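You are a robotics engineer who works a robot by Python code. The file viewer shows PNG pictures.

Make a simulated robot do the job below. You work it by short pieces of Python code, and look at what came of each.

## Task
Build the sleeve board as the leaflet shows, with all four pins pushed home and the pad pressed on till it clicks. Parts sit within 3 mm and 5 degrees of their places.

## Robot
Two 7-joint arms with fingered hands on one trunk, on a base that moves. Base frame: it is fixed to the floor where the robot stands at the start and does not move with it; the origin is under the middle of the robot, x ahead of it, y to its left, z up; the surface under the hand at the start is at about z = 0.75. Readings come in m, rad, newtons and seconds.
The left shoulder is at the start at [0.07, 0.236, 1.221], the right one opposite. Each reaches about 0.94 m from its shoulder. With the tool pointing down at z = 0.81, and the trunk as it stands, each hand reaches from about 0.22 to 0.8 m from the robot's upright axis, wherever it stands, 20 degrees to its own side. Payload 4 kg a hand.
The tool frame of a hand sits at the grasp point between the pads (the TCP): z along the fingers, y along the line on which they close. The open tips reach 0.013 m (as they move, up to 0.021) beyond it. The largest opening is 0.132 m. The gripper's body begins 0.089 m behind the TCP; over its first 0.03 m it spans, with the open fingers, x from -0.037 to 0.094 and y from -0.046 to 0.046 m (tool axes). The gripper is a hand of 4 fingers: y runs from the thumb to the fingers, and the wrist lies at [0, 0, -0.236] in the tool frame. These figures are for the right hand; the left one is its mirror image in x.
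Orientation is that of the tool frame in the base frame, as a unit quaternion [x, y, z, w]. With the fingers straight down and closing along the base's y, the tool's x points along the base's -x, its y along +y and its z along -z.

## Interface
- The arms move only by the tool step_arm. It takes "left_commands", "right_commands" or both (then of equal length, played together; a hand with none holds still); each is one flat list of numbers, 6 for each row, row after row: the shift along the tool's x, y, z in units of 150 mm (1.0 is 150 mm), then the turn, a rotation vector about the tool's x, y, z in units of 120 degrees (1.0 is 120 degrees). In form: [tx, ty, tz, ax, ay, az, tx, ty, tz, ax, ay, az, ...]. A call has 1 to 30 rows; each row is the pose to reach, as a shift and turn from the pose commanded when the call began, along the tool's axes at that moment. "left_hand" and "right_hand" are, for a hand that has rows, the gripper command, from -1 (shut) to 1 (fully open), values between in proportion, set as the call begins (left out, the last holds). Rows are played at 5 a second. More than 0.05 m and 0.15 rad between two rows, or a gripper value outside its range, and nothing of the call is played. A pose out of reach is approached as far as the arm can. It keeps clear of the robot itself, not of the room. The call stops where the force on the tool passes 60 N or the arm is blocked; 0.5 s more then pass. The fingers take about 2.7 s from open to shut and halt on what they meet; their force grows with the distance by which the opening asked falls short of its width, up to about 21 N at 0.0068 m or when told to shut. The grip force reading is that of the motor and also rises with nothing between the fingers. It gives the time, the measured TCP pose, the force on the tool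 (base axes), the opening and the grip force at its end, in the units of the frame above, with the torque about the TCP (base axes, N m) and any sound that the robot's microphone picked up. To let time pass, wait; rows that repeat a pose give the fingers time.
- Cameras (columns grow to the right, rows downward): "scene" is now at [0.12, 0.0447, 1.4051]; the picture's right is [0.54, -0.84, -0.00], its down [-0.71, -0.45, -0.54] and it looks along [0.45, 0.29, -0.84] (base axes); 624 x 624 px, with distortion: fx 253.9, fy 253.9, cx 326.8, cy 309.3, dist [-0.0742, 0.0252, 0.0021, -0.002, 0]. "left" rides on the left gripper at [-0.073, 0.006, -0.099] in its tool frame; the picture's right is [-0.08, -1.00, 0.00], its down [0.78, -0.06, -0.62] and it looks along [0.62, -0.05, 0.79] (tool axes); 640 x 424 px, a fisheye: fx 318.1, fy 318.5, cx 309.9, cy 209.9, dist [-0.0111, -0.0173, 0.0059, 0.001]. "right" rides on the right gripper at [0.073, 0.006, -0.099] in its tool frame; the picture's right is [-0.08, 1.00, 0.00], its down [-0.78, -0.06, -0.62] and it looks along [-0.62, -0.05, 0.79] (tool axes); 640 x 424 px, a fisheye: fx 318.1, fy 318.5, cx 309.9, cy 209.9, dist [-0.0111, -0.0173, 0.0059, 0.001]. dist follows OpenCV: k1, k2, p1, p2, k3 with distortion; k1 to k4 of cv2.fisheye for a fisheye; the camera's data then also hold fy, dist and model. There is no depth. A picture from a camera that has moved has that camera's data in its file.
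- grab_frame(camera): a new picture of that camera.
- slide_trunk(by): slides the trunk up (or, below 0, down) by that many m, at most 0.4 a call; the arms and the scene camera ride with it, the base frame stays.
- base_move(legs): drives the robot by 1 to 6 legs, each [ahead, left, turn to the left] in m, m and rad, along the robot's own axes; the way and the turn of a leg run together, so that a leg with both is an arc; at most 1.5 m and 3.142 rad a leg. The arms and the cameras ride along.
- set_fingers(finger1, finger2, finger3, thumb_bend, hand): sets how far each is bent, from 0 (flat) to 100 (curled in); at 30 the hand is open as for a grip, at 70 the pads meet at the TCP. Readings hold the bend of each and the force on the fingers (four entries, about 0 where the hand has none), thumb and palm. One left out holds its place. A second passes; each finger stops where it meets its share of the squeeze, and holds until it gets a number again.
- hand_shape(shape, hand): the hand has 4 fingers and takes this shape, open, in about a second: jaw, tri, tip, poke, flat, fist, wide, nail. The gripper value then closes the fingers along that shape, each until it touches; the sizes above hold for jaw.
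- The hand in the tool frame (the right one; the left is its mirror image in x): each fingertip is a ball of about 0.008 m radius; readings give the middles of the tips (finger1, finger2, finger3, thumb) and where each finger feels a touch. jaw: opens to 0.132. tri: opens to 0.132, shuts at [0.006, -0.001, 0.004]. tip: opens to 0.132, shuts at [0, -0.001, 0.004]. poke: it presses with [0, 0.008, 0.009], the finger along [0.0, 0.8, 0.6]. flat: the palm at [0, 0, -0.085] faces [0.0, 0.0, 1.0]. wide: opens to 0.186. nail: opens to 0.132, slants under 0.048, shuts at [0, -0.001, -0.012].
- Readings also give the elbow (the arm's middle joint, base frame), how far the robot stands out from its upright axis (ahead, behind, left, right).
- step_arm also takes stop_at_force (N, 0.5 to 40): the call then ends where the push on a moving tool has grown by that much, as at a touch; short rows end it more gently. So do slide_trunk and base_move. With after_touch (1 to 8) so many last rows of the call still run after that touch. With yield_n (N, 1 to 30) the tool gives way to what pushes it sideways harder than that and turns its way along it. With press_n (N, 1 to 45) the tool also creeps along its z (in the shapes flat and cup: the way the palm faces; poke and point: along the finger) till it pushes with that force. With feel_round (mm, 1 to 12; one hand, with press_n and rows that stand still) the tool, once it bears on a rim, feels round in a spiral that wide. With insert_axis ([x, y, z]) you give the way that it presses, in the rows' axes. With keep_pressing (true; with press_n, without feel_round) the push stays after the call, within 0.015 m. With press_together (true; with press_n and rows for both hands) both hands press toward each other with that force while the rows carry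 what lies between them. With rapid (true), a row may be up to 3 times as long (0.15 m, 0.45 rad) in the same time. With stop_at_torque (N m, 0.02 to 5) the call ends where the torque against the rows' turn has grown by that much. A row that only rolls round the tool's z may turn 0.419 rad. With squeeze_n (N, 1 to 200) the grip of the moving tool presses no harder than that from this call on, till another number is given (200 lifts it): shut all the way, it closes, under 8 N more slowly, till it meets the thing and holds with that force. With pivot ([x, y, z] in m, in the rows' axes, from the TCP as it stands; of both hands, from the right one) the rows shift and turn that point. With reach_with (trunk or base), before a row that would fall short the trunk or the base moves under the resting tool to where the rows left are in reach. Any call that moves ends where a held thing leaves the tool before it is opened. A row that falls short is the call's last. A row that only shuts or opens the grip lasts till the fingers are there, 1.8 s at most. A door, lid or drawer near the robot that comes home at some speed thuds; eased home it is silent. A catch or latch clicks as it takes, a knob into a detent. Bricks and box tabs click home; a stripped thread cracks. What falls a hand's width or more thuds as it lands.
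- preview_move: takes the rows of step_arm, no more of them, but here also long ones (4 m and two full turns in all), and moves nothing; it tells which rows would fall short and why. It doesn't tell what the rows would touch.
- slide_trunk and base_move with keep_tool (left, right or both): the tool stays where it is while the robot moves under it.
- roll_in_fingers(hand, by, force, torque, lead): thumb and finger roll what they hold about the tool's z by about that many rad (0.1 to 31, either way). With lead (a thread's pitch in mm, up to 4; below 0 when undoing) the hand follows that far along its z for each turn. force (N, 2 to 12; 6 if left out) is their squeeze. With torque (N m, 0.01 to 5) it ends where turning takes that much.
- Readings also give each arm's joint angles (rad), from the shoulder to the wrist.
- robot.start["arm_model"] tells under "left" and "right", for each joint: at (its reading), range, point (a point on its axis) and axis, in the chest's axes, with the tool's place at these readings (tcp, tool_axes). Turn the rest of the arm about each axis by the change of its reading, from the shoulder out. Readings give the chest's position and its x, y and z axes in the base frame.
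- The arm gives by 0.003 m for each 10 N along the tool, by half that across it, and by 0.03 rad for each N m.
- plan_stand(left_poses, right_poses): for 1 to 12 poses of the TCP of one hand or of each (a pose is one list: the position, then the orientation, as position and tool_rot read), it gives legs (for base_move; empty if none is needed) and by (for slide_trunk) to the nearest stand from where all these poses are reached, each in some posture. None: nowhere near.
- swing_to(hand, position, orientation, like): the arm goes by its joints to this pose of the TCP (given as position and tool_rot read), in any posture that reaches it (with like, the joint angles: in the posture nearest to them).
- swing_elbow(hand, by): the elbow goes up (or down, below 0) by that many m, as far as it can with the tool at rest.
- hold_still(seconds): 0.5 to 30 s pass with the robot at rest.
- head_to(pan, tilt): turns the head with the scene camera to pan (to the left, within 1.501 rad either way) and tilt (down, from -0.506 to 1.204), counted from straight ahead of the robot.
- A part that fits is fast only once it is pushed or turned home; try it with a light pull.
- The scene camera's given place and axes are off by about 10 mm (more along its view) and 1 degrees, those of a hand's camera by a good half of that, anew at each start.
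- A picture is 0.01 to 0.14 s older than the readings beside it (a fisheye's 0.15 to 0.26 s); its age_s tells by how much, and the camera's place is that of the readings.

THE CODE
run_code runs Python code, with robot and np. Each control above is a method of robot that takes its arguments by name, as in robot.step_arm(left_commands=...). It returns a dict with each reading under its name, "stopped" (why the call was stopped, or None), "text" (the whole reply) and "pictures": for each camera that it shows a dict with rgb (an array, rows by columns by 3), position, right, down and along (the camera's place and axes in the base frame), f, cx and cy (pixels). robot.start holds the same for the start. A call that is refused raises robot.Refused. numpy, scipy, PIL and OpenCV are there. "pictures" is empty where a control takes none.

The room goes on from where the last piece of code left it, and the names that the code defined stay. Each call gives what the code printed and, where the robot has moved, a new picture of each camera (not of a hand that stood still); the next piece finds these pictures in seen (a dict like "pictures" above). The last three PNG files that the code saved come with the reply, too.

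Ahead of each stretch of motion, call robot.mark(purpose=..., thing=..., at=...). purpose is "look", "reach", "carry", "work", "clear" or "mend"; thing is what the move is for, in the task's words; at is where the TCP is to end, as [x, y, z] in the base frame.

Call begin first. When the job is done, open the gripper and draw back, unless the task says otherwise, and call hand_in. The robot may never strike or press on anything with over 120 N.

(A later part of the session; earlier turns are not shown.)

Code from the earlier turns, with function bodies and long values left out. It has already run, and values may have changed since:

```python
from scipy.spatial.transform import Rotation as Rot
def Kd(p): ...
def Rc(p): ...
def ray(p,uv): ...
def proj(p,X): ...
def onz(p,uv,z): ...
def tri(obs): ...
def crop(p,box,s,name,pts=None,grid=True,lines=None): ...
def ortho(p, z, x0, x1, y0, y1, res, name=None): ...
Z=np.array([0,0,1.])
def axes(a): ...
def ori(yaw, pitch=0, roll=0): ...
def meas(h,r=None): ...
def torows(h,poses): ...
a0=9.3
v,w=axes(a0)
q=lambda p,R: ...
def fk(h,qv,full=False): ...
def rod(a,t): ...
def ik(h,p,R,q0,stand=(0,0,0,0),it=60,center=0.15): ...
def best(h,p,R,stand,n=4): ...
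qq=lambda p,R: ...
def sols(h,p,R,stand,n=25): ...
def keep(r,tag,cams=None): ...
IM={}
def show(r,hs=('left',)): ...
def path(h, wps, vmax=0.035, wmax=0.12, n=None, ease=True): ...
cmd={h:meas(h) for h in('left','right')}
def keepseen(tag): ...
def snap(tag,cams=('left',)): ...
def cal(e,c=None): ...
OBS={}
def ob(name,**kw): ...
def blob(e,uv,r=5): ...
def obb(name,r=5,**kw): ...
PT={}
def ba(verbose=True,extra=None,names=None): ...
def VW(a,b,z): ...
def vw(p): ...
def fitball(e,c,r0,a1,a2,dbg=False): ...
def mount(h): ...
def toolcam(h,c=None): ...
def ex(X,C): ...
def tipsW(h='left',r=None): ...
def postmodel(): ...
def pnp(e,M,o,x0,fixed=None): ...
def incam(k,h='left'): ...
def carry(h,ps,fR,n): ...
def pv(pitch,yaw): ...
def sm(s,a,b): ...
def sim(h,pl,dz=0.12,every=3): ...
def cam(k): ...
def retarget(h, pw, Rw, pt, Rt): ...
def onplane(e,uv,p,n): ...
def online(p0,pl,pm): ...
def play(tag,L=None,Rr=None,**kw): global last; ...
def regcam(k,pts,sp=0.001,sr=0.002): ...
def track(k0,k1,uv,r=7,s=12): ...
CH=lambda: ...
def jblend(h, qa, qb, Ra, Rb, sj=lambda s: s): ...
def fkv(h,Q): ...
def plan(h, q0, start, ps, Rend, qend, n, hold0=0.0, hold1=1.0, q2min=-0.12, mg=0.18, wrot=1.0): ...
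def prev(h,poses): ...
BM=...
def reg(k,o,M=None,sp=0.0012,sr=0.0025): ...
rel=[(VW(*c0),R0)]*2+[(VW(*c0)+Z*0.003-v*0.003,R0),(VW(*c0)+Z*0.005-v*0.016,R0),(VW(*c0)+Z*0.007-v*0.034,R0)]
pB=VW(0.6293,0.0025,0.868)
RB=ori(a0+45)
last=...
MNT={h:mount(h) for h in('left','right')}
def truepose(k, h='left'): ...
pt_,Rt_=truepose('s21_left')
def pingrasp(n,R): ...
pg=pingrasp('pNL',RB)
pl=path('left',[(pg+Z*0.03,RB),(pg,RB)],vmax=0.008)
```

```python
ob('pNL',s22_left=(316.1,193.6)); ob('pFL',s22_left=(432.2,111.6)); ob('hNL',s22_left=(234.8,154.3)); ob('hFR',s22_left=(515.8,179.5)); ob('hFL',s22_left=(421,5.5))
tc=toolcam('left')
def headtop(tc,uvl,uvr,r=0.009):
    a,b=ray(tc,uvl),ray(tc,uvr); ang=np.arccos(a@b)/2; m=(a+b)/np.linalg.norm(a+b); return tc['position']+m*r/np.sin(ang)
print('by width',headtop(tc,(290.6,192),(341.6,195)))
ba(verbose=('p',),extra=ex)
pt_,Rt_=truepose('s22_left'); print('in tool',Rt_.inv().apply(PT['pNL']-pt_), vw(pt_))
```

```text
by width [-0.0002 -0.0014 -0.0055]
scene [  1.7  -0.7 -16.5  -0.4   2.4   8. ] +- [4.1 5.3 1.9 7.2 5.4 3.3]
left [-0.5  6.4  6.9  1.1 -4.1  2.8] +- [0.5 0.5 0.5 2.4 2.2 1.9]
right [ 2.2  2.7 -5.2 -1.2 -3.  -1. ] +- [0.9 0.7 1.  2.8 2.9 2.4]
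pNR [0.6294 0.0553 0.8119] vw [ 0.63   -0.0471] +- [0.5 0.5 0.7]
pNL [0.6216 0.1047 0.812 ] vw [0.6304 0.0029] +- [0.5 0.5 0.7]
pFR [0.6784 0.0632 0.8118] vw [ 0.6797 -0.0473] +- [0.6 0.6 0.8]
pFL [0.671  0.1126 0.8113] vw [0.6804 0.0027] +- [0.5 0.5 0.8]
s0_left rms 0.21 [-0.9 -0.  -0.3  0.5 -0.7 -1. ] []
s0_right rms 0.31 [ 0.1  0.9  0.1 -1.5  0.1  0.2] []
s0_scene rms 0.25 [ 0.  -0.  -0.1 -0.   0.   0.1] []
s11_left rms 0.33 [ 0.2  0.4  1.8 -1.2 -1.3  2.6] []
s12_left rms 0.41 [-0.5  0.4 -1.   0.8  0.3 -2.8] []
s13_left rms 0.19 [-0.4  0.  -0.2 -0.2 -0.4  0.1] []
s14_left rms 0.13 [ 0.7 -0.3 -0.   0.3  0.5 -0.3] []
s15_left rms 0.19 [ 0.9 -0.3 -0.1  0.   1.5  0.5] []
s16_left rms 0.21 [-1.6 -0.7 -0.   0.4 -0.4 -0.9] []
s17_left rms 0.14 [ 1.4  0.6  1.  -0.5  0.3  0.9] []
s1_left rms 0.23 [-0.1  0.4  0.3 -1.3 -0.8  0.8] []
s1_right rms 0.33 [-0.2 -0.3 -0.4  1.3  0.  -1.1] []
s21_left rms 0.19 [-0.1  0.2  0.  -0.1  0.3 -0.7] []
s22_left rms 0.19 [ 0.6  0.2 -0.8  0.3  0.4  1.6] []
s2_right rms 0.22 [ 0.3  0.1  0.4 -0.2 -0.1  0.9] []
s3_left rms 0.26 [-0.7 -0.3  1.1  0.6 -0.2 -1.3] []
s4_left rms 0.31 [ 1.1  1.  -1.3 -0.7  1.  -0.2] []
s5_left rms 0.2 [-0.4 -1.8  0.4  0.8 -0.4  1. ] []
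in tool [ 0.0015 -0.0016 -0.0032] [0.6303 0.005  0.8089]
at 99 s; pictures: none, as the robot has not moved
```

```python
e=cal(IM['s0_left']); 
for uv in[(115,100),(104,50),(90,5),(100,110)]: print('pile',vw(onz(e,uv,0.76)),vw(onz(e,uv,0.82)))
robot.mark(purpose='reach',thing='pin',at=[float(x) for x in pg])
r=play('s23',L=[cmd['left']],left_hand=-1); print(r['left_fingertips'])
p,R=cmd['left']
robot.mark(purpose='carry',thing='pin',at=[float(x) for x in p+Z*0.04])
r=play('s23',L=[(p+Z*d,R) for d in(0.004,0.012,0.021,0.031,0.04)],stop_at_force=8); print(r['left_fingertips'])
snap('s23'); crop(IM['s23_left'],(240,80,400,240),7,'a.png')
```

```text
pile [0.4426 0.5927 0.76  ] [0.4549 0.5486 0.82  ]
pile [0.5153 0.5883 0.76  ] [0.5157 0.5449 0.82  ]
pile [0.5841 0.5956 0.76  ] [0.5733 0.551  0.82  ]
pile [0.4349 0.6245 0.76  ] [0.4484 0.5752 0.82  ]
t 100.4 stopped None sound None
left [0.6222 0.1066 0.8094] err [ 1.1  1.2 -0.1] [-0.1  0.2 -0.3] F [0.0, -0.8, 1.2] T [0.08, 0.16, -0.01] gap 0.0156 gf 20.9 
  q [0.607, -0.202, -0.274, 0.935, 0.934, -1.567, 1.92] ff [0.1, 18.8, 2.3, 0.1, 19.9, 0.1]
[[-0.0232, 0.0916, -0.0044], [-0.0004, 0.0149, 0.0041], [0.0235, 0.0942, -0.0044], [-0.0006, -0.0155, 0.003]]
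t 102.5 stopped None sound None
left [0.6212 0.1081 0.8475] err [ 0.1  2.7 -2. ] [-0.26 -0.   -0.04] F [-0.1, 1.4, 0.2] T [0.03, 0.02, -0.02] gap 0.0153 gf 20.8 
  q [0.627, -0.131, -0.419, 1.038, 1.025, -1.738, 1.913] ff [0.1, 19.2, 0.0, 0.1, 19.1, 0.0]
[[-0.0228, 0.0777, 0.0043], [-0.0004, 0.0149, 0.0041], [0.0232, 0.0784, 0.0043], [-0.0006, -0.0155, 0.003]]
at 102 s; pictures: scene, left, a.png
```

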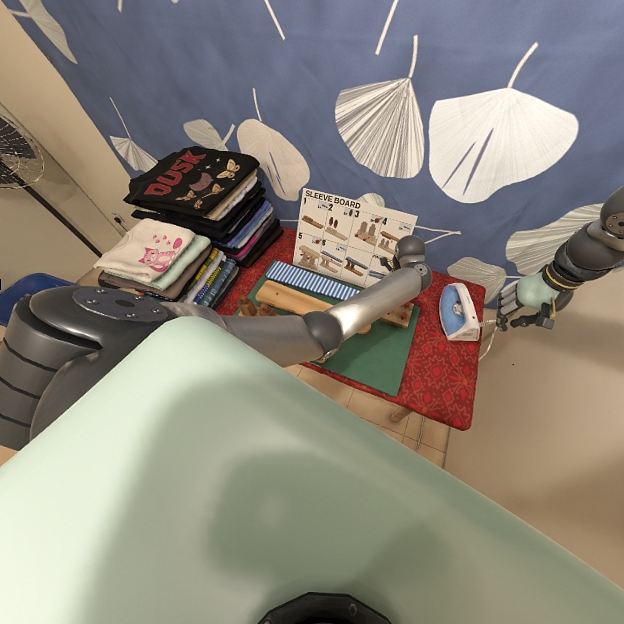

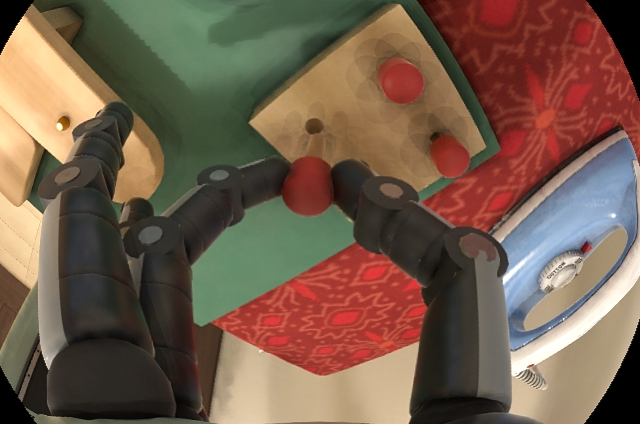

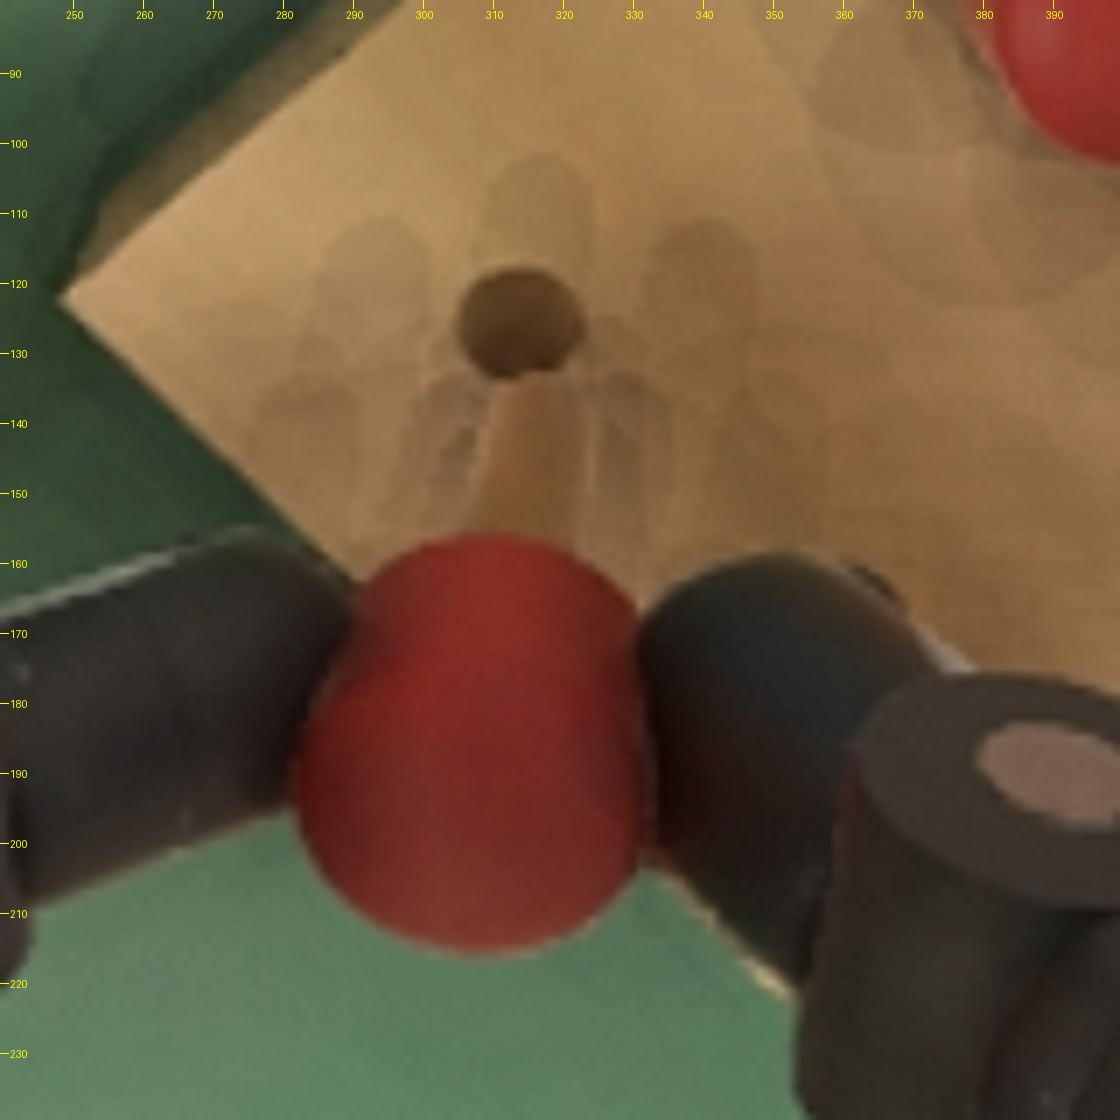

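```python
snap('s23',('right',))
crop(IM['s23_right'],(440,60,640,220),6,'a.png')
crop(IM['s23_left'],(275,120,345,225),12,'b.png')
```

```text
at 102 s; pictures: a.png, b.png
```

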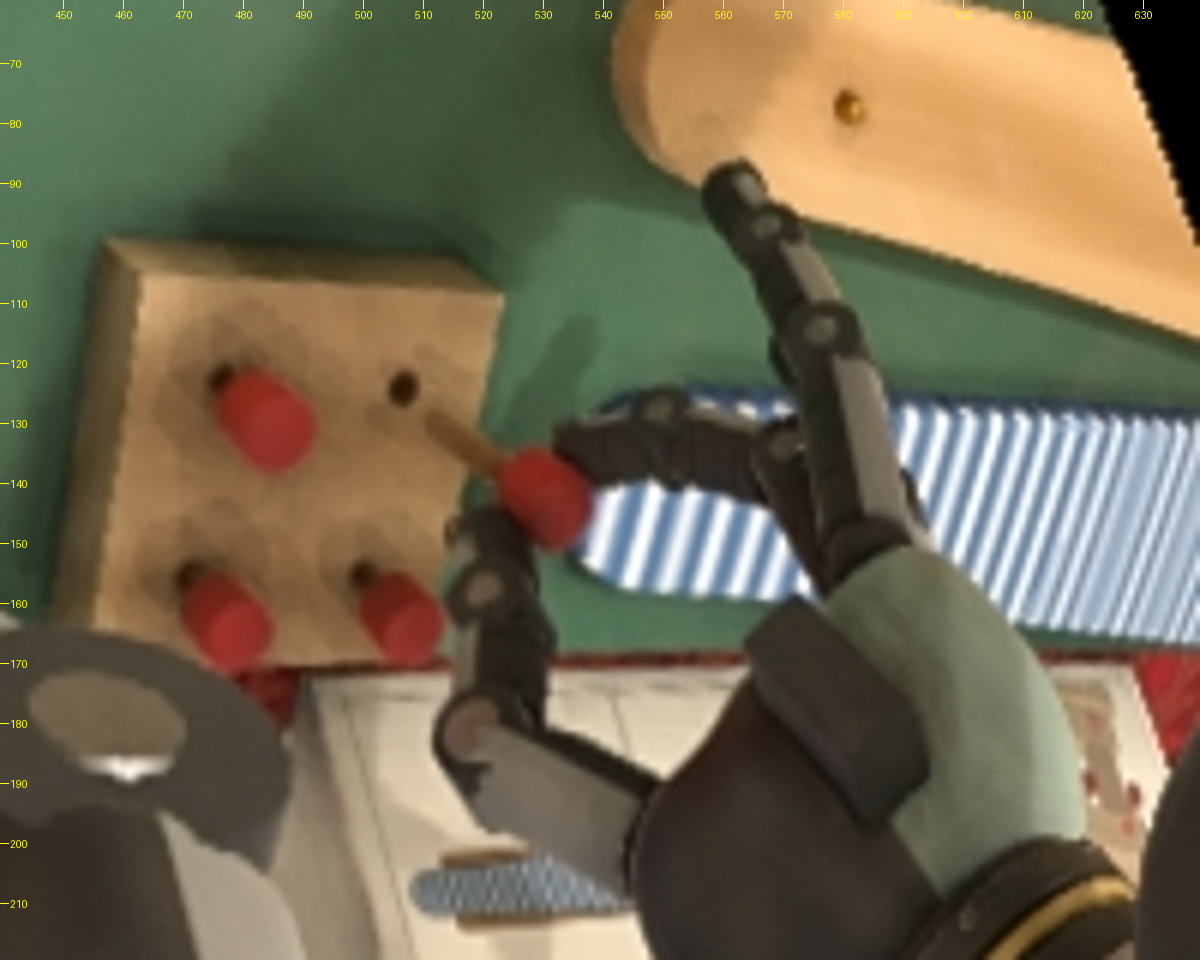

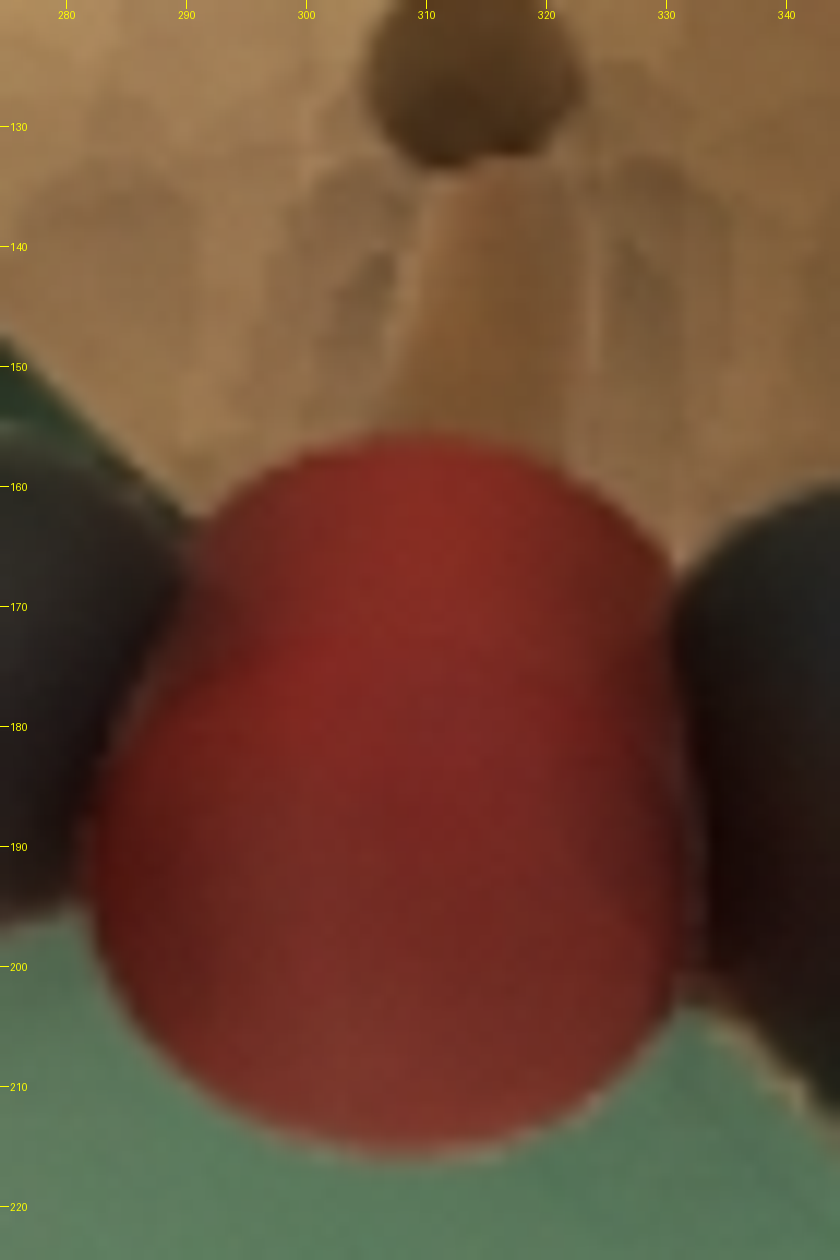

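```python
ob('holeNL',s23_left=(314,125.7),s23_right=(506.7,124.2)); ob('hNL',s23_left=(247.7,122.1),s23_right=(523.2,108.3)); ob('hNR',s23_right=(462.3,105)); ob('stud2',s23_right=(581.2,77.6))
ob('pFL',s23_left=(402.8,82.5),s23_right=(508.2,165)); ob('pFR',s23_left=(453,161.3),s23_right=(478.6,165.8)); ob('hFR',s23_left=(494,149.3)); ob('pNR',s23_right=(485.6,131.6))
ba(verbose=('hole',),extra=ex)
eL,eR=cam('s23_left'),cam('s23_right')
tip,r1=tri([(eL,(316.7,137.3)),(eR,(511.8,129.3))]); top,r2=tri([(eL,(307.4,194.8)),(eR,(533,144.6))])
pt_,Rt_=truepose('s23_left'); print(r1,r2,'len',np.linalg.norm(tip-top),'tip',Rt_.inv().apply(tip-pt_),'top',Rt_.inv().apply(top-pt_))
print('by width',headtop(toolcam('left'),(281.8,193),(333,196.5)))
```

```text
scene [  1.4  -0.5 -16.4  -0.    2.9   7.7] +- [4.1 5.3 1.9 7.2 5.4 3.2]
left [-0.4  6.3  6.9  0.6 -4.5  2.3] +- [0.5 0.5 0.5 2.4 2.1 1.8]
right [ 2.5  2.6 -5.3 -1.5 -4.  -1.2] +- [0.9 0.7 1.  2.7 2.7 2.2]
holeNL [0.6216 0.1047 0.7862] vw [0.6304 0.0029] +- [0.5 0.6 1.1]
s0_left rms 0.21 [-0.8  0.  -0.4  0.6 -0.5 -0.8] []
s0_right rms 0.31 [ 0.2  1.  -0.  -1.7  0.3  0.1] []
s0_scene rms 0.25 [ 0.  -0.  -0.1 -0.   0.   0.1] []
s11_left rms 0.34 [ 0.2  0.4  1.8 -1.2 -1.3  2.6] []
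s12_left rms 0.4 [-0.5  0.4 -0.9  0.8  0.3 -2.7] []
s13_left rms 0.19 [-0.4  0.  -0.2 -0.2 -0.4  0.1] []
s14_left rms 0.13 [ 0.7 -0.3 -0.   0.3  0.5 -0.3] []
s15_left rms 0.19 [ 0.9 -0.3 -0.1  0.   1.5  0.5] []
s16_left rms 0.21 [-1.7 -0.5 -0.2  0.4 -0.4 -1.1] []
s17_left rms 0.12 [ 1.3  0.9  0.8 -0.5  0.3  0.7] []
s1_left rms 0.23 [-0.1  0.4  0.2 -1.3 -0.6  0.9] []
s1_right rms 0.33 [-0.1 -0.2 -0.5  1.2  0.3 -1.1] []
s21_left rms 0.23 [-0.2  0.4 -0.4 -0.2  0.6 -0.4] []
s22_left rms 0.31 [ 0.4  0.5 -1.3 -0.   0.8  2.6] []
s23_left rms 2.24 [ 0.5 -1.6  2.7  1.  -0.7 -1.3] [('hFR', array([-6.9, -1.4]))]
s23_right rms 0.24 [-0.  -0.3  0.4  0.4 -0.8  0. ] []
s2_right rms 0.2 [ 0.4  0.1  0.2 -0.3  0.3  0.9] []
s3_left rms 0.27 [-0.6 -0.2  1.   0.3 -0.4 -1.2] []
s4_left rms 0.32 [ 1.   1.1 -1.5 -0.9  1.  -0.1] []
s5_left rms 0.22 [-0.5 -1.6  0.3  0.7 -0.5  1.1] []
[array([-0.9,  0.1]), array([-0.2,  0.2])] [array([-1. ,  0.1]), array([-0.2,  0.2])] len 0.049358967181922134 tip [ 0.0014 -0.0023  0.0446] top [ 0.0013  0.0018 -0.0046]
by width [ 0.      0.0015 -0.0063]
at 102 s; pictures: none, as the robot has not moved
```

```python
del OBS['hFR']['s23_left']
def pinpose(tipT,topT,tipW,roll=11,d=None):
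    # tool pose that puts the held pin's tip at tipW, pointing along d
    d=v if d is None else d
    R=Rot.from_rotvec(np.radians(roll)*v)*ori(a0,90); a=R.apply(np.array(tipT)-topT); a/=np.linalg.norm(a)
    c=np.cross(a,d); R=Rot.from_rotvec(c/max(np.linalg.norm(c),1e-9)*np.arccos(np.clip(a@d,-1,1)))*R
    return tipW-R.apply(tipT),R
tipT=np.array([0.001,-0.0025,0.0445]); topT=np.array([0.0007,0.0016,-0.0052])
pE,RE=pinpose(tipT,topT,VW(0.4101-0.007,0.3541,0.8015))
print(vw(pE),[vw(pE+RE.apply(t)) for t in last['left_fingertips']])
c0=vw(cmd['left'][0]); cE=vw(pE)
pl=plan('left',last['left_joint angles'],cmd['left'],[(0,*c0),(0.15,0.60,0.035,0.875),(0.5,0.46,0.18,0.89),(0.74,0.36,0.28,0.86),(0.89,0.348,0.34,0.82),(1,*cE)],RE,[-0.8,0.5,-0.4,1.45,1.1,0.65,2.3],24,hold0=0.0,hold1=0.88,q2min=-0.13)
ok=prev('left',pl+[(pE+v*0.04,RE)])
```

```text
[0.3585 0.3528 0.802 ] [array([0.3563, 0.4248, 0.8392]), array([0.3614, 0.3676, 0.8053]), array([0.3565, 0.4343, 0.7942]), array([0.3628, 0.3378, 0.7997])]
max step 0.03 0.113 miss 0.0002
0 [0.627 0.006 0.853] z [ 0.06 -0.01 -1.  ] y [-0.69  0.72 -0.05] [ 0.58 -0.1  -0.45  1.14  1.04 -1.73  1.91] [0.31 0.14 1.07]
3 [0.602 0.033 0.874] z [ 0.35 -0.02 -0.94] y [-0.58  0.78 -0.24] [ 0.34  0.07 -0.6   1.61  1.13 -1.6   1.87] [0.25 0.21 1.02]
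6 [0.557 0.08  0.883] z [ 0.61  0.02 -0.79] y [-0.44  0.84 -0.32] [ 0.08  0.23 -0.71  1.94  1.2  -1.26  1.84] [0.17 0.27 1.  ]
9 [0.499 0.14  0.889] z [ 0.79  0.11 -0.61] y [-0.34  0.89 -0.29] [-0.19  0.39 -0.78  2.13  1.23 -0.83  1.83] [0.09 0.34 1.01]
12 [0.44  0.199 0.888] z [ 0.9   0.18 -0.4 ] y [-0.27  0.94 -0.19] [-0.44  0.52 -0.81  2.14  1.24 -0.39  1.89] [0.02 0.39 1.05]
15 [0.376 0.255 0.871] z [ 0.96  0.19 -0.21] y [-0.21  0.98 -0.06] [-0.64  0.58 -0.79  1.97  1.28  0.02  2.02] [-0.02  0.42  1.08]
18 [0.352 0.313 0.841] z [ 0.99  0.13 -0.04] y [-0.13  0.99  0.1 ] [-0.68  0.57 -0.69  1.65  1.29  0.31  2.18] [-0.03  0.42  1.09]
21 [0.351 0.349 0.81 ] z [1.   0.08 0.02] y [-0.08  0.98  0.19] [-0.64  0.52 -0.62  1.39  1.28  0.47  2.29] [-0.03  0.4   1.07]
23 [0.359 0.353 0.802] z [1.   0.08 0.02] y [-0.08  0.98  0.19] [-0.61  0.51 -0.6   1.35  1.26  0.47  2.31] [-0.02  0.4   1.07]
every row is in reach
at 102 s; pictures: scene
```

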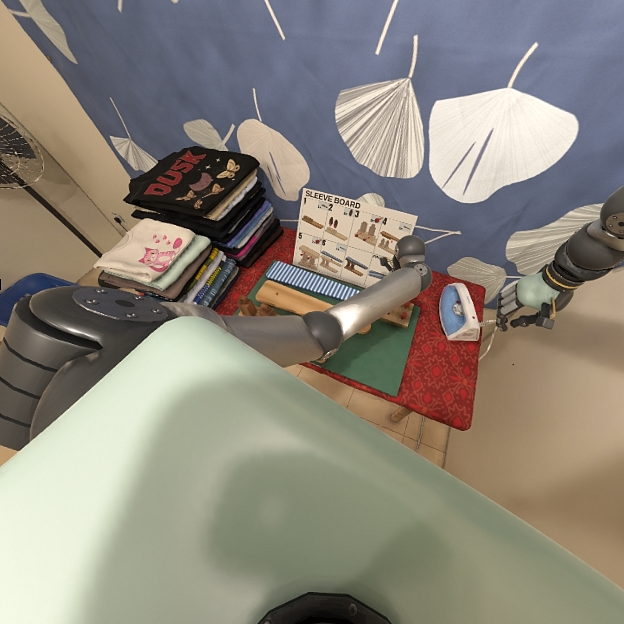

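```python
robot.mark(purpose='carry',thing='pin',at=[float(x) for x in pE])
r=play('s24',L=pl); print(r['left_fingertips'],tipsW())
snap('s24'); crop(IM['s24_left'],(270,90,370,225),9,'a.png'); crop(IM['s24_left'],(120,20,480,240),3.5,'b.png')
```

```text
t 108.2 stopped None sound None
left [0.2959 0.4081 0.8008] err [-0.9  2.  -1.2] [0.14 0.31 0.24] F [0.0, -0.1, -0.7] T [0.0, 0.01, 0.0] gap 0.0155 gf 21.1 
  q [-0.642, 0.471, -0.508, 1.361, 1.173, 0.525, 2.269] ff [0.0, 18.7, 0.0, 0.1, 18.5, 0.1]
[[-0.0228, 0.0777, 0.0043], [-0.0004, 0.0149, 0.0041], [0.0232, 0.0784, 0.0043], [-0.0006, -0.0155, 0.003]] [[0.3556 0.4268 0.8383]
 [0.3608 0.3697 0.8041]
 [0.3556 0.4364 0.7933]
 [0.3623 0.3399 0.7984]]
at 108 s; pictures: scene, left, a.png, b.png
```

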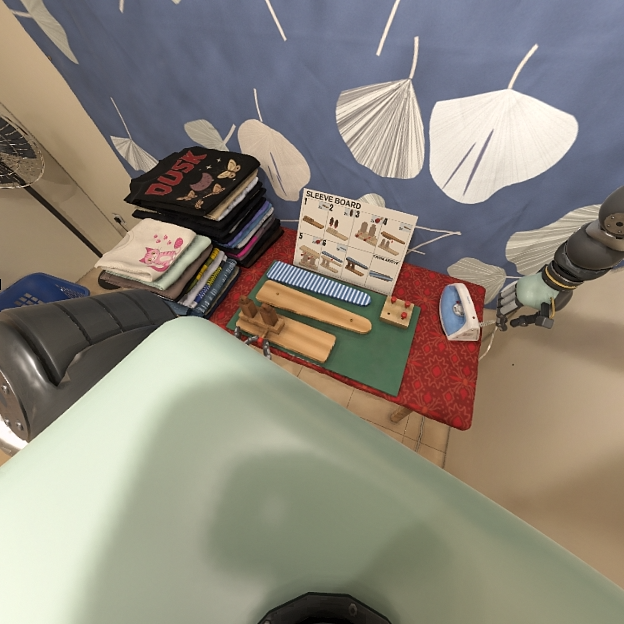

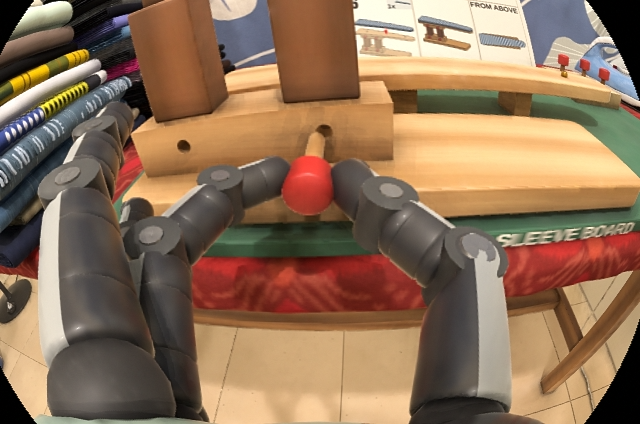

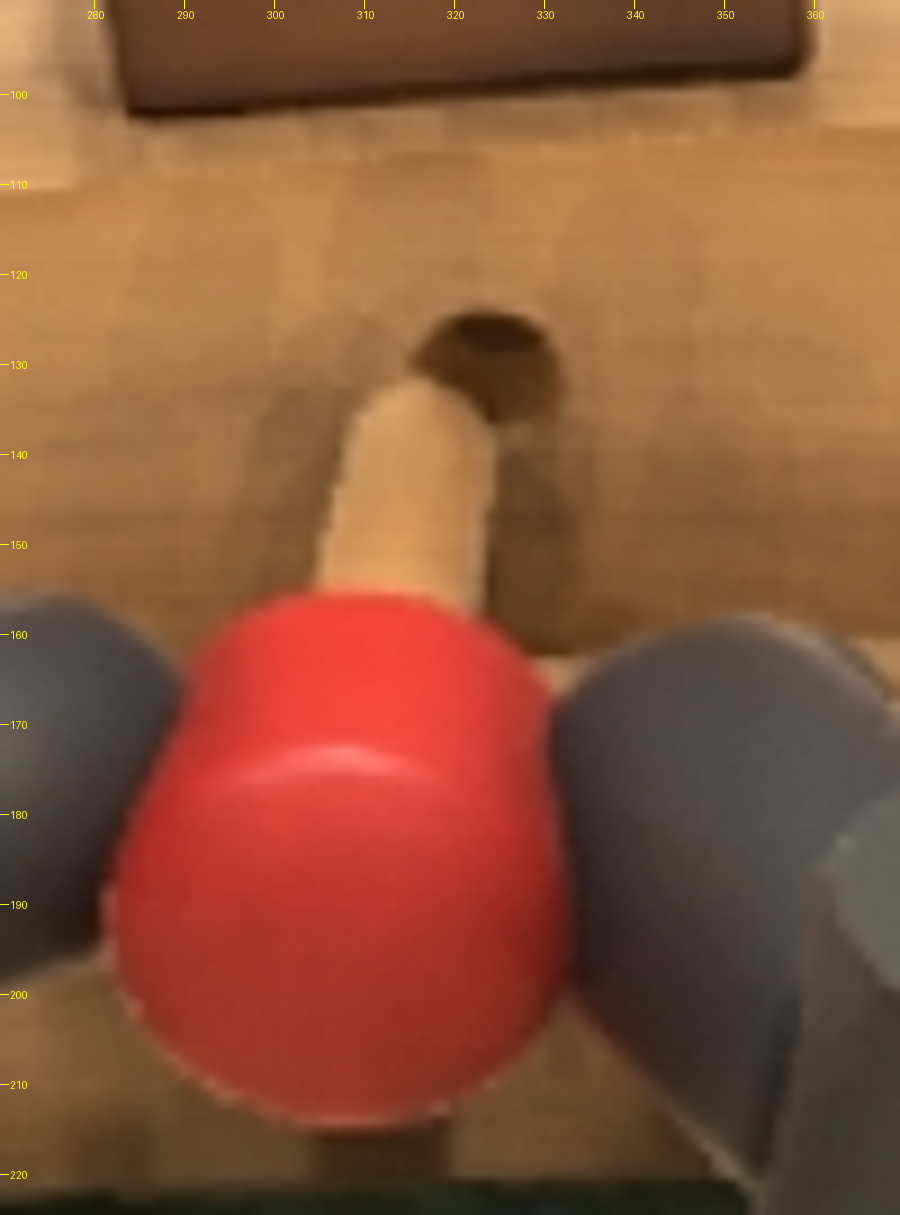

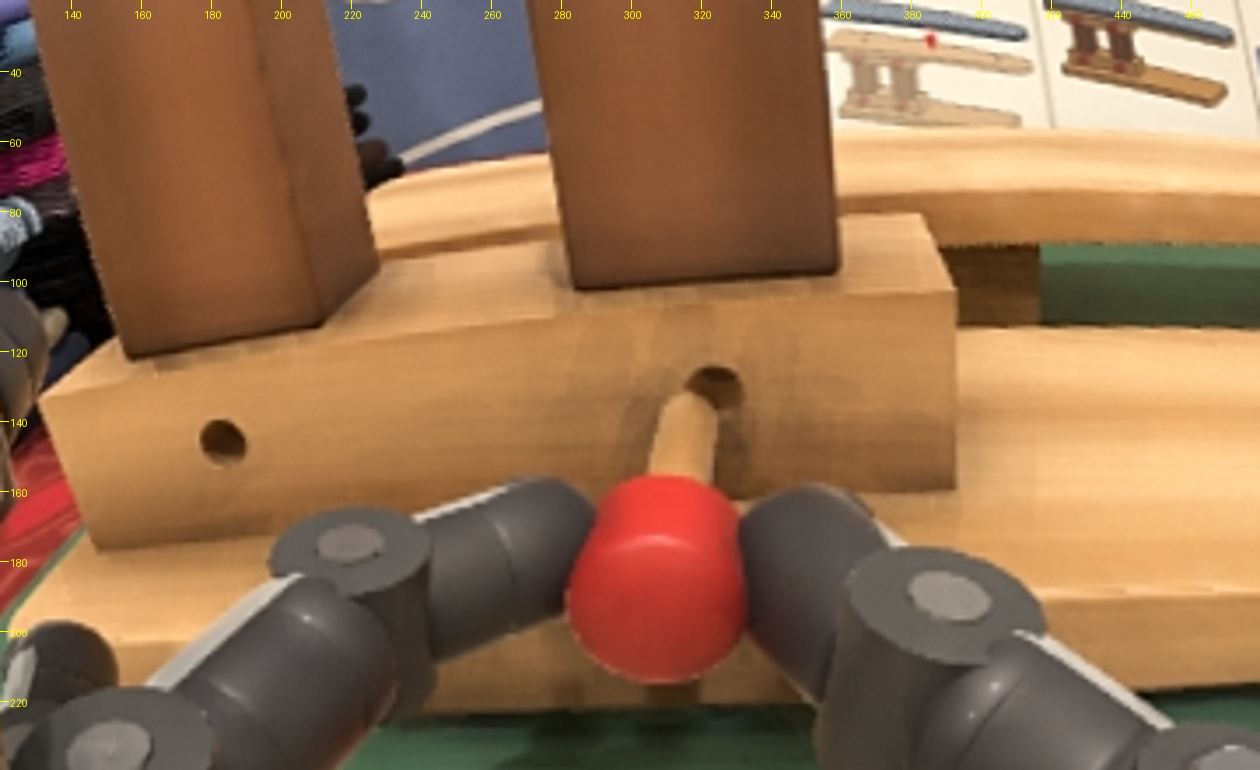

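```python
BM['bBR']=(0.4541,0.3191,0.815)
ob('H1',s19_left=(307,345.8),s20_left=(305,309.6),s24_left=(183.1,145.7)); ob('H2',s24_left=(323.8,130.4)); ob('bFR',s24_left=(393,102.4)); ob('bFRb',s24_left=(392.6,159.6))
ob('bFL',s24_left=(130.6,134),s19_left=(240.2,329.2),s20_left=(220.6,285.5)); ob('bFLb',s24_left=(147.2,176.8),s19_left=(244.5,355),s20_left=(230.8,325)); ob('bBR',s24_left=(382.8,80.6))
import io,contextlib
def qba(names):
    f=io.StringIO()
    with contextlib.redirect_stdout(f): ba(verbose=names,extra=ex)
    print('\n'.join(l for l in f.getvalue().split('\n') if 'rms' not in l or '[(' in l))
qba(('H','b'))
e=cam('s24_left'); pt_,Rt_=truepose('s24_left')
def heldpin(uvtip,uvtop,ztop=-0.0052,L=0.0497,h='left'):
    tc=toolcam(h); top=onplane(tc,uvtop,np.array([0,0,ztop]),Z); d=ray(tc,uvtip); o=tc['position']-top
    b=o@d; t=-b+np.sqrt(b*b-(o@o-L*L)); return tc['position']+t*d,top
print(heldpin((316.7,137.3),(307.4,194.8)))
tipT,topT=heldpin((316.3,136.1),(307.2,193.7)); print(tipT,topT)
print('tip',vw(pt_+Rt_.apply(tipT)),'top',vw(pt_+Rt_.apply(topT)),'tcp',vw(pt_))
```

```text
scene [  1.5   0.  -15.5   0.5   3.1   8. ] +- [4.1 5.2 1.7 7.2 5.3 2.9]
left [-0.5  6.3  7.   1.4 -4.6  2.9] +- [0.5 0.5 0.5 2.3 2.  1.7]
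right [ 2.6  2.6 -5.1 -1.1 -4.4 -1.2] +- [0.9 0.7 1.  2.7 2.6 2.1]
bBL [0.3732 0.5349 0.8153] vw [0.4548 0.4675] +- [1.1 1.5 2.8]
bFL [0.3298 0.5293 0.814 ] vw [0.411 0.469] +- [0.7 0.7 0.8]
bFR [0.3536 0.3808 0.8139] vw [0.4105 0.3186] +- [0.6 0.5 0.7]
bBR [0.3968 0.3875 0.814 ] vw [0.4542 0.3183] +- [0.7 0.5 0.8]
bFRb [0.3539 0.3808 0.7818] vw [0.4108 0.3186] +- [0.7 0.5 1. ]
H2 [0.348  0.4155 0.8008] vw [0.4106 0.3538] +- [0.7 0.5 0.9]
H1 [0.3352 0.4948 0.8008] vw [0.4107 0.4341] +- [0.8 0.7 0.8]
bFLb [0.3298 0.5294 0.7829] vw [0.411  0.4691] +- [0.8 0.8 1. ]

(array([ 0.0011, -0.0026,  0.0443]), array([ 0.0007,  0.0015, -0.0052]))
[ 0.0004 -0.0024  0.0443] [ 0.0003  0.0016 -0.0052]
tip [0.4031 0.3571 0.8012] top [0.3534 0.3569 0.8012] tcp [0.3588 0.3557 0.8013]
at 108 s; pictures: none, as the robot has not moved
```

```python
p,R=cmd['left']; p1=p+(PT['H2']-(pt_+Rt_.apply(tipT))); p1=p1-v*((p1-p)@v); gap=(PT['H2']-(pt_+Rt_.apply(tipT)))@v; pface=p1+v*gap
robot.mark(purpose='work',thing='pin',at=[float(x) for x in pface+v*0.018])
pl=[(pface+v*d,R) for d in(-0.006,-0.004,-0.002,0,0.002,0.004,0.007,0.010,0.013,0.016,0.019)]
r=play('s25',L=pl,stop_at_force=3.5); print('in by',(meas('left')[0]-pface)@v)
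snap('s25'); crop(IM['s25_left'],(120,60,480,280),3.5,'b.png'); crop(IM['s25_left'],(270,90,370,225),9,'a.png')
```

```text
t 110.7 stopped None sound None
left [0.3232 0.4086 0.8008] err [-0.2  1.5 -0.8] [0.08 0.19 0.49] F [-1.4, 0.9, -0.1] T [0.01, -0.03, 0.02] gap 0.0154 gf 20.6 
  q [-0.6, 0.48, -0.504, 1.37, 1.134, 0.492, 2.239] ff [0.0, 19.9, 0.0, 0.1, 18.5, 0.0]
in by 0.01901288707191252
at 111 s; pictures: scene, left, b.png, a.png
```

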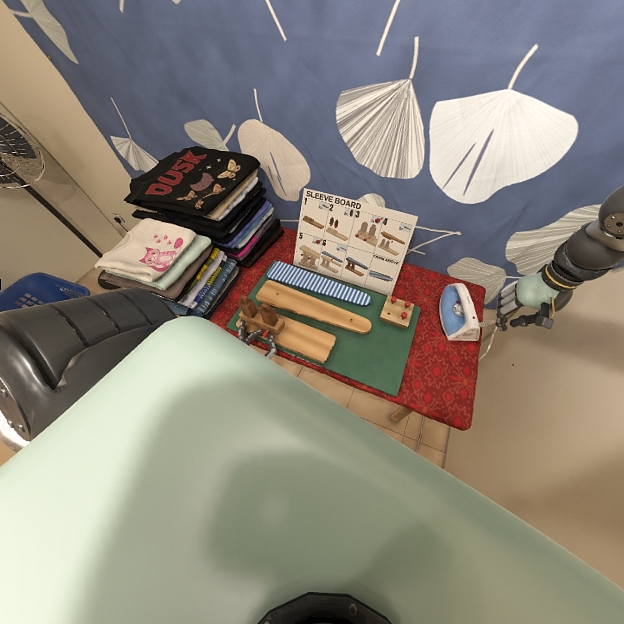

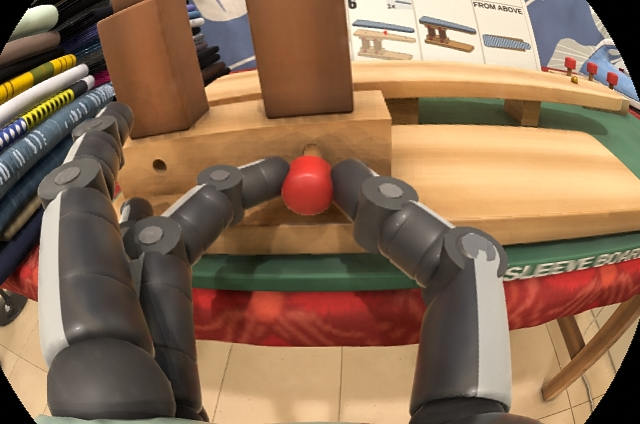

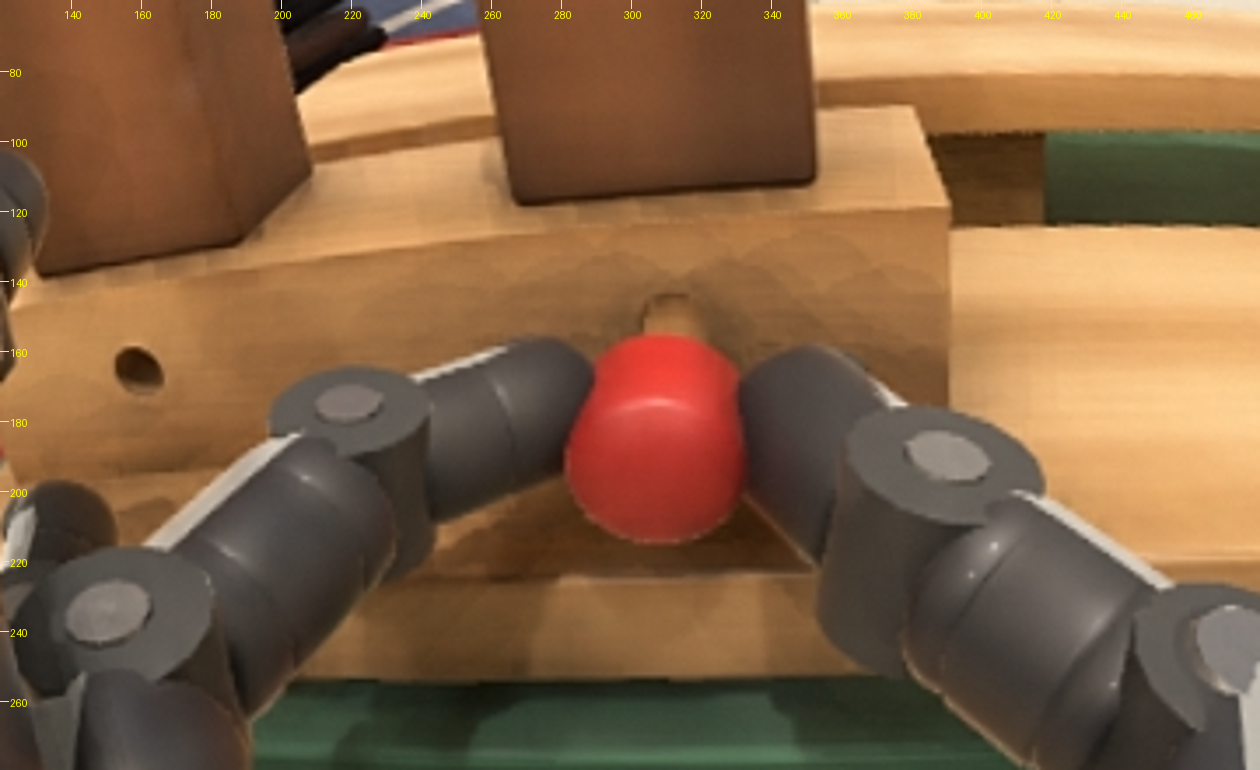

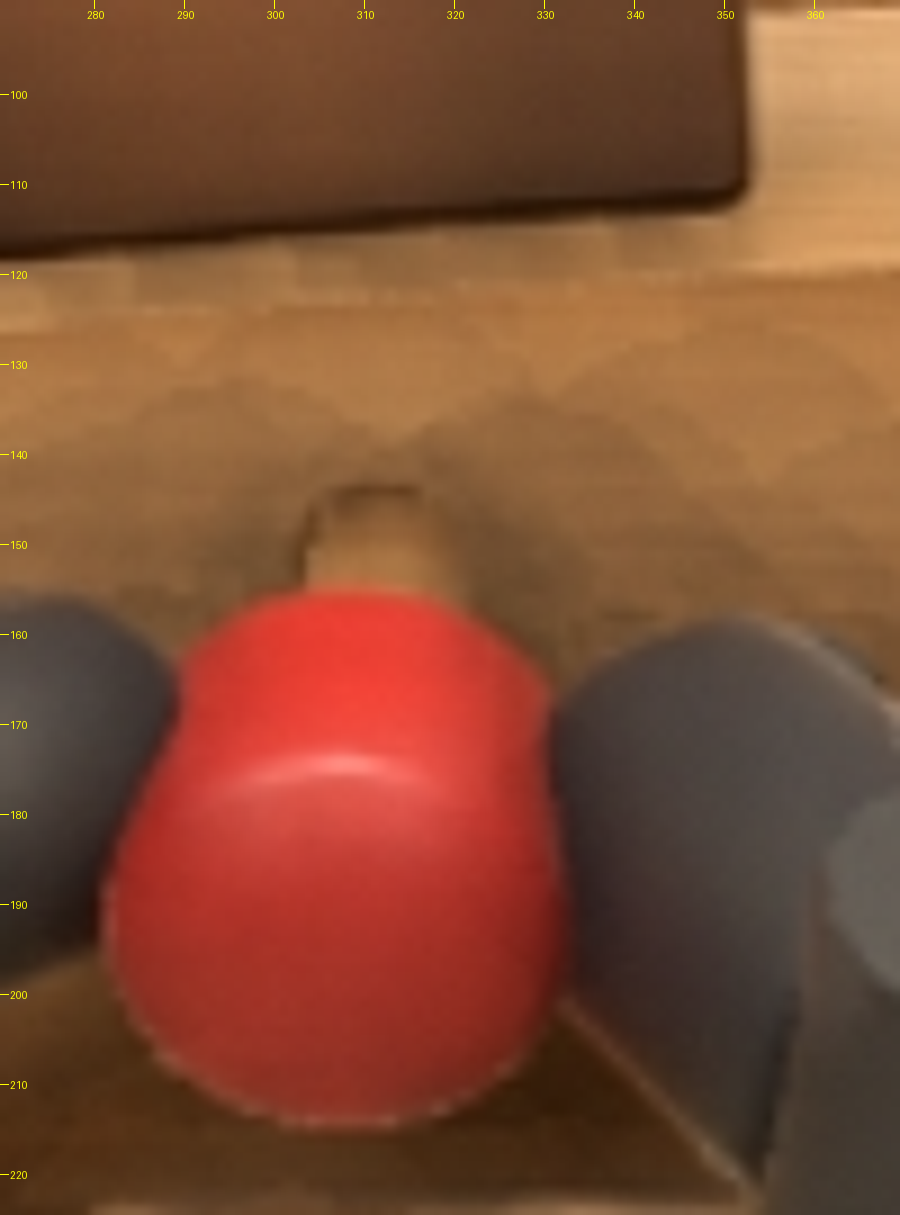

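```python
robot.mark(purpose='work',thing='pin',at=[float(x) for x in pface+v*0.031])
pl=[(pface+v*d,R) for d in(0.021,0.023,0.025,0.027,0.029,0.031)]
r=play('s26',L=pl,stop_at_force=3); print('in by',(meas('left')[0]-pface)@v, r.get('left_touch'))
snap('s26'); crop(IM['s26_left'],(120,60,480,280),3.5,'b.png')
```

```text
t 112.5 stopped stopped in row 6 (left hand): the force on the tool changed by as much as was asked; the commanded pose now lies on the row's line, as far along as the tool got sound None
left [0.3314 0.4117 0.802 ] err [-0.5  3.2  0.4] [0.22 0.32 0.16] F [-1.2, 0.8, -0.1] T [-0.03, 0.01, 0.01] gap 0.015 gf 21.1 
  q [-0.588, 0.482, -0.501, 1.372, 1.119, 0.482, 2.232] ff [0.0, 20.1, 0.1, 0.0, 19.2, 0.0]
   >> ["stopped in row 6 (left hand): the force on the tool changed by as much as was asked; the commanded pose now lies on the row's line, as far along as the tool got"]
in by 0.02760607579186874 [None, [0.0003, 0.0114, 0.0036], None, [-0.0006, -0.0082, 0.0041]]
at 113 s; pictures: scene, left, b.png
```

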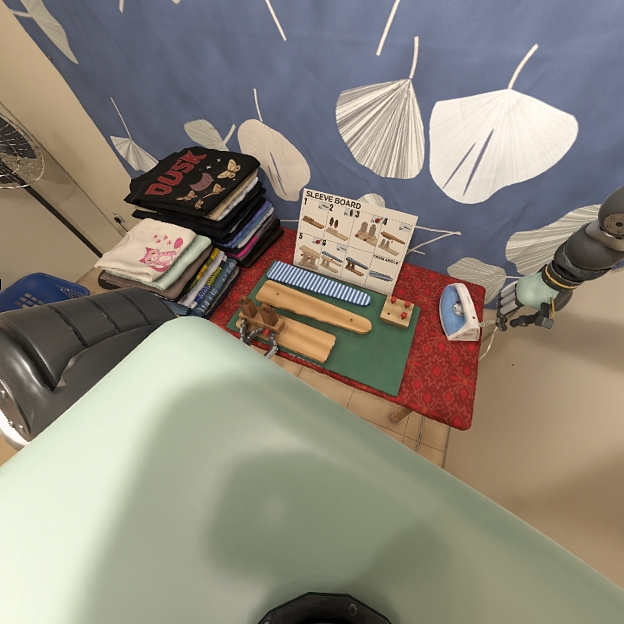

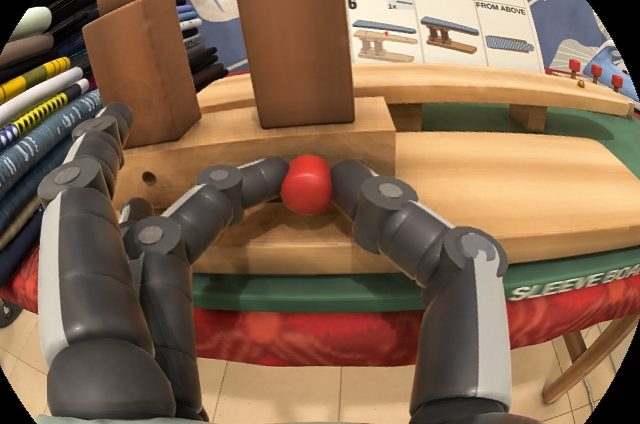

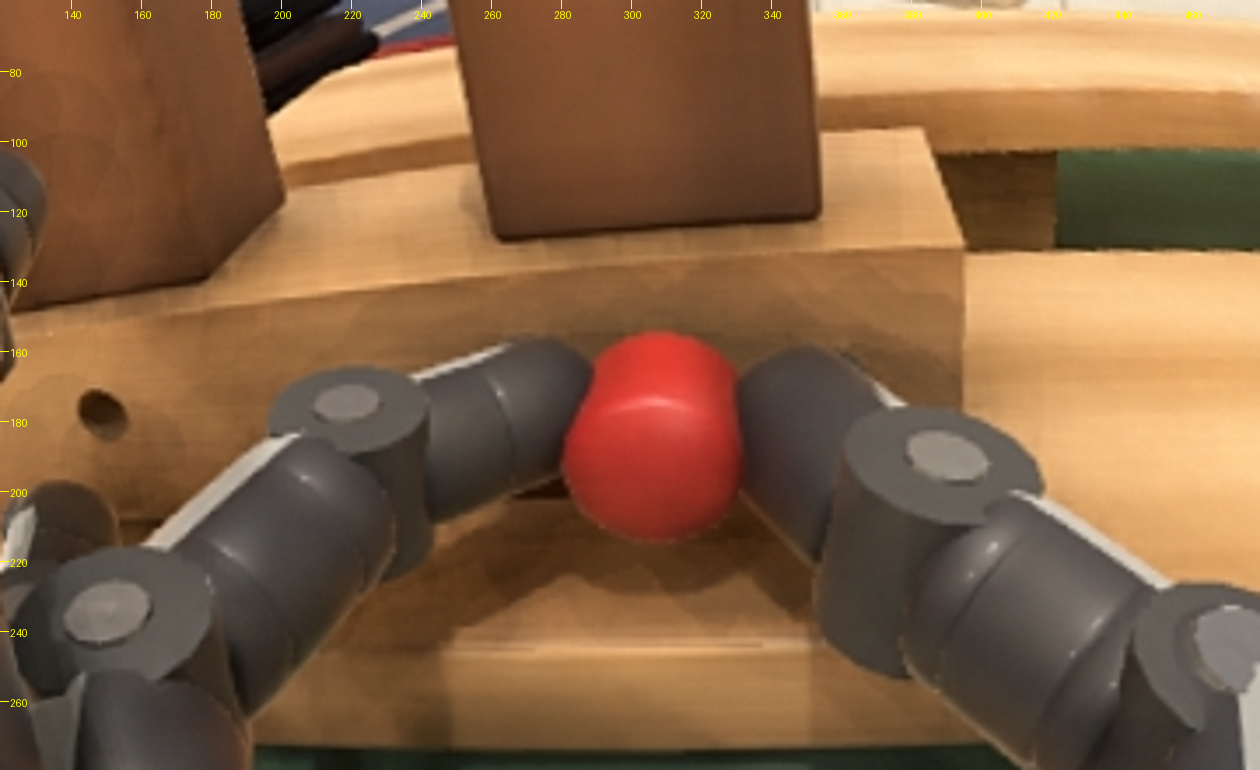

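```python
ERR=np.array([-0.3,1.8,-0.6])*1e-3
cmd['left']=(cmd['left'][0]+ERR,cmd['left'][1])
c0=vw(cmd['left'][0]); R0=cmd['left'][1]
rel=[(VW(*c0),R0)]*2+[(VW(*c0)+Z*0.001-v*0.006,R0),(VW(*c0)+Z*0.003-v*0.02,R0)]
c1=vw(rel[-1][0]); RB=ori(a0+45); pB=pingrasp('pFR',RB)+Z*0.04
qs=ik('left',*rel[-1],last['left_joint angles'],(0,0,0,0.12),center=0.0)[0]
pl=plan('left',qs,rel[-1],[(0,*c1),(0.1,0.358,0.335,0.825),(0.27,0.37,0.26,0.865),(0.55,0.50,0.13,0.885),(0.84,0.645,-0.015,0.875),(1,*vw(pB))],RB,[0.8,-0.22,-0.24,0.77,0.41,-1.59,2.44],26,hold0=0.1,q2min=-0.2)
ok=prev('left',rel+pl)
ok2=prev('left',rel[-1:]+pl+[(pB-Z*0.02,RB),(pB-Z*0.04,RB)])
```

```text
max step 0.033 0.104 miss 0.0003
0 [0.37  0.35  0.807] z [1.   0.08 0.02] y [-0.08  0.98  0.19] [-0.64  0.48 -0.52  1.41  1.16  0.5   2.24] [-0.03  0.4   1.07]
3 [0.359 0.326 0.833] z [ 1.   0.1 -0. ] y [-0.1   0.98  0.15] [-0.7   0.53 -0.58  1.58  1.2   0.41  2.17] [-0.04  0.41  1.09]
6 [0.368 0.267 0.863] z [ 0.98  0.13 -0.15] y [-0.13  0.99 -0.03] [-0.72  0.56 -0.67  1.89  1.17  0.17  2.06] [-0.04  0.42  1.09]
9 [0.405 0.211 0.876] z [ 0.93  0.11 -0.34] y [-0.18  0.97 -0.18] [-0.62  0.54 -0.72  2.1   1.1  -0.17  1.98] [-0.02  0.41  1.07]
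12 [0.474 0.154 0.884] z [ 0.86  0.05 -0.51] y [-0.23  0.92 -0.31] [-0.4   0.44 -0.69  2.15  1.   -0.59  1.97] [0.03 0.37 1.03]
15 [0.539 0.091 0.884] z [ 0.73 -0.03 -0.68] y [-0.32  0.87 -0.38] [-0.13  0.3  -0.64  2.05  0.88 -1.    2.04] [0.11 0.31 1.  ]
18 [0.607 0.023 0.88 ] z [ 0.54 -0.06 -0.84] y [-0.45  0.82 -0.35] [ 0.18  0.1  -0.57  1.76  0.71 -1.33  2.18] [0.2  0.23 1.  ]
21 [ 0.653 -0.023  0.873] z [ 0.29 -0.03 -0.96] y [-0.6   0.77 -0.21] [ 0.46 -0.08 -0.44  1.35  0.52 -1.55  2.34] [0.28 0.15 1.04]
24 [ 0.677 -0.045  0.853] z [ 0.05 -0.   -1.  ] y [-0.7   0.72 -0.03] [ 0.73 -0.22 -0.26  0.85  0.34 -1.56  2.5 ] [0.34 0.1  1.11]
25 [ 0.679 -0.047  0.85 ] z [ 0. -0. -1.] y [-0.71  0.71 -0.  ] [ 0.78 -0.23 -0.22  0.74  0.3  -1.55  2.53] [0.35 0.1  1.12]
every row is in reach
every row is in reach
at 113 s; pictures: scene
```

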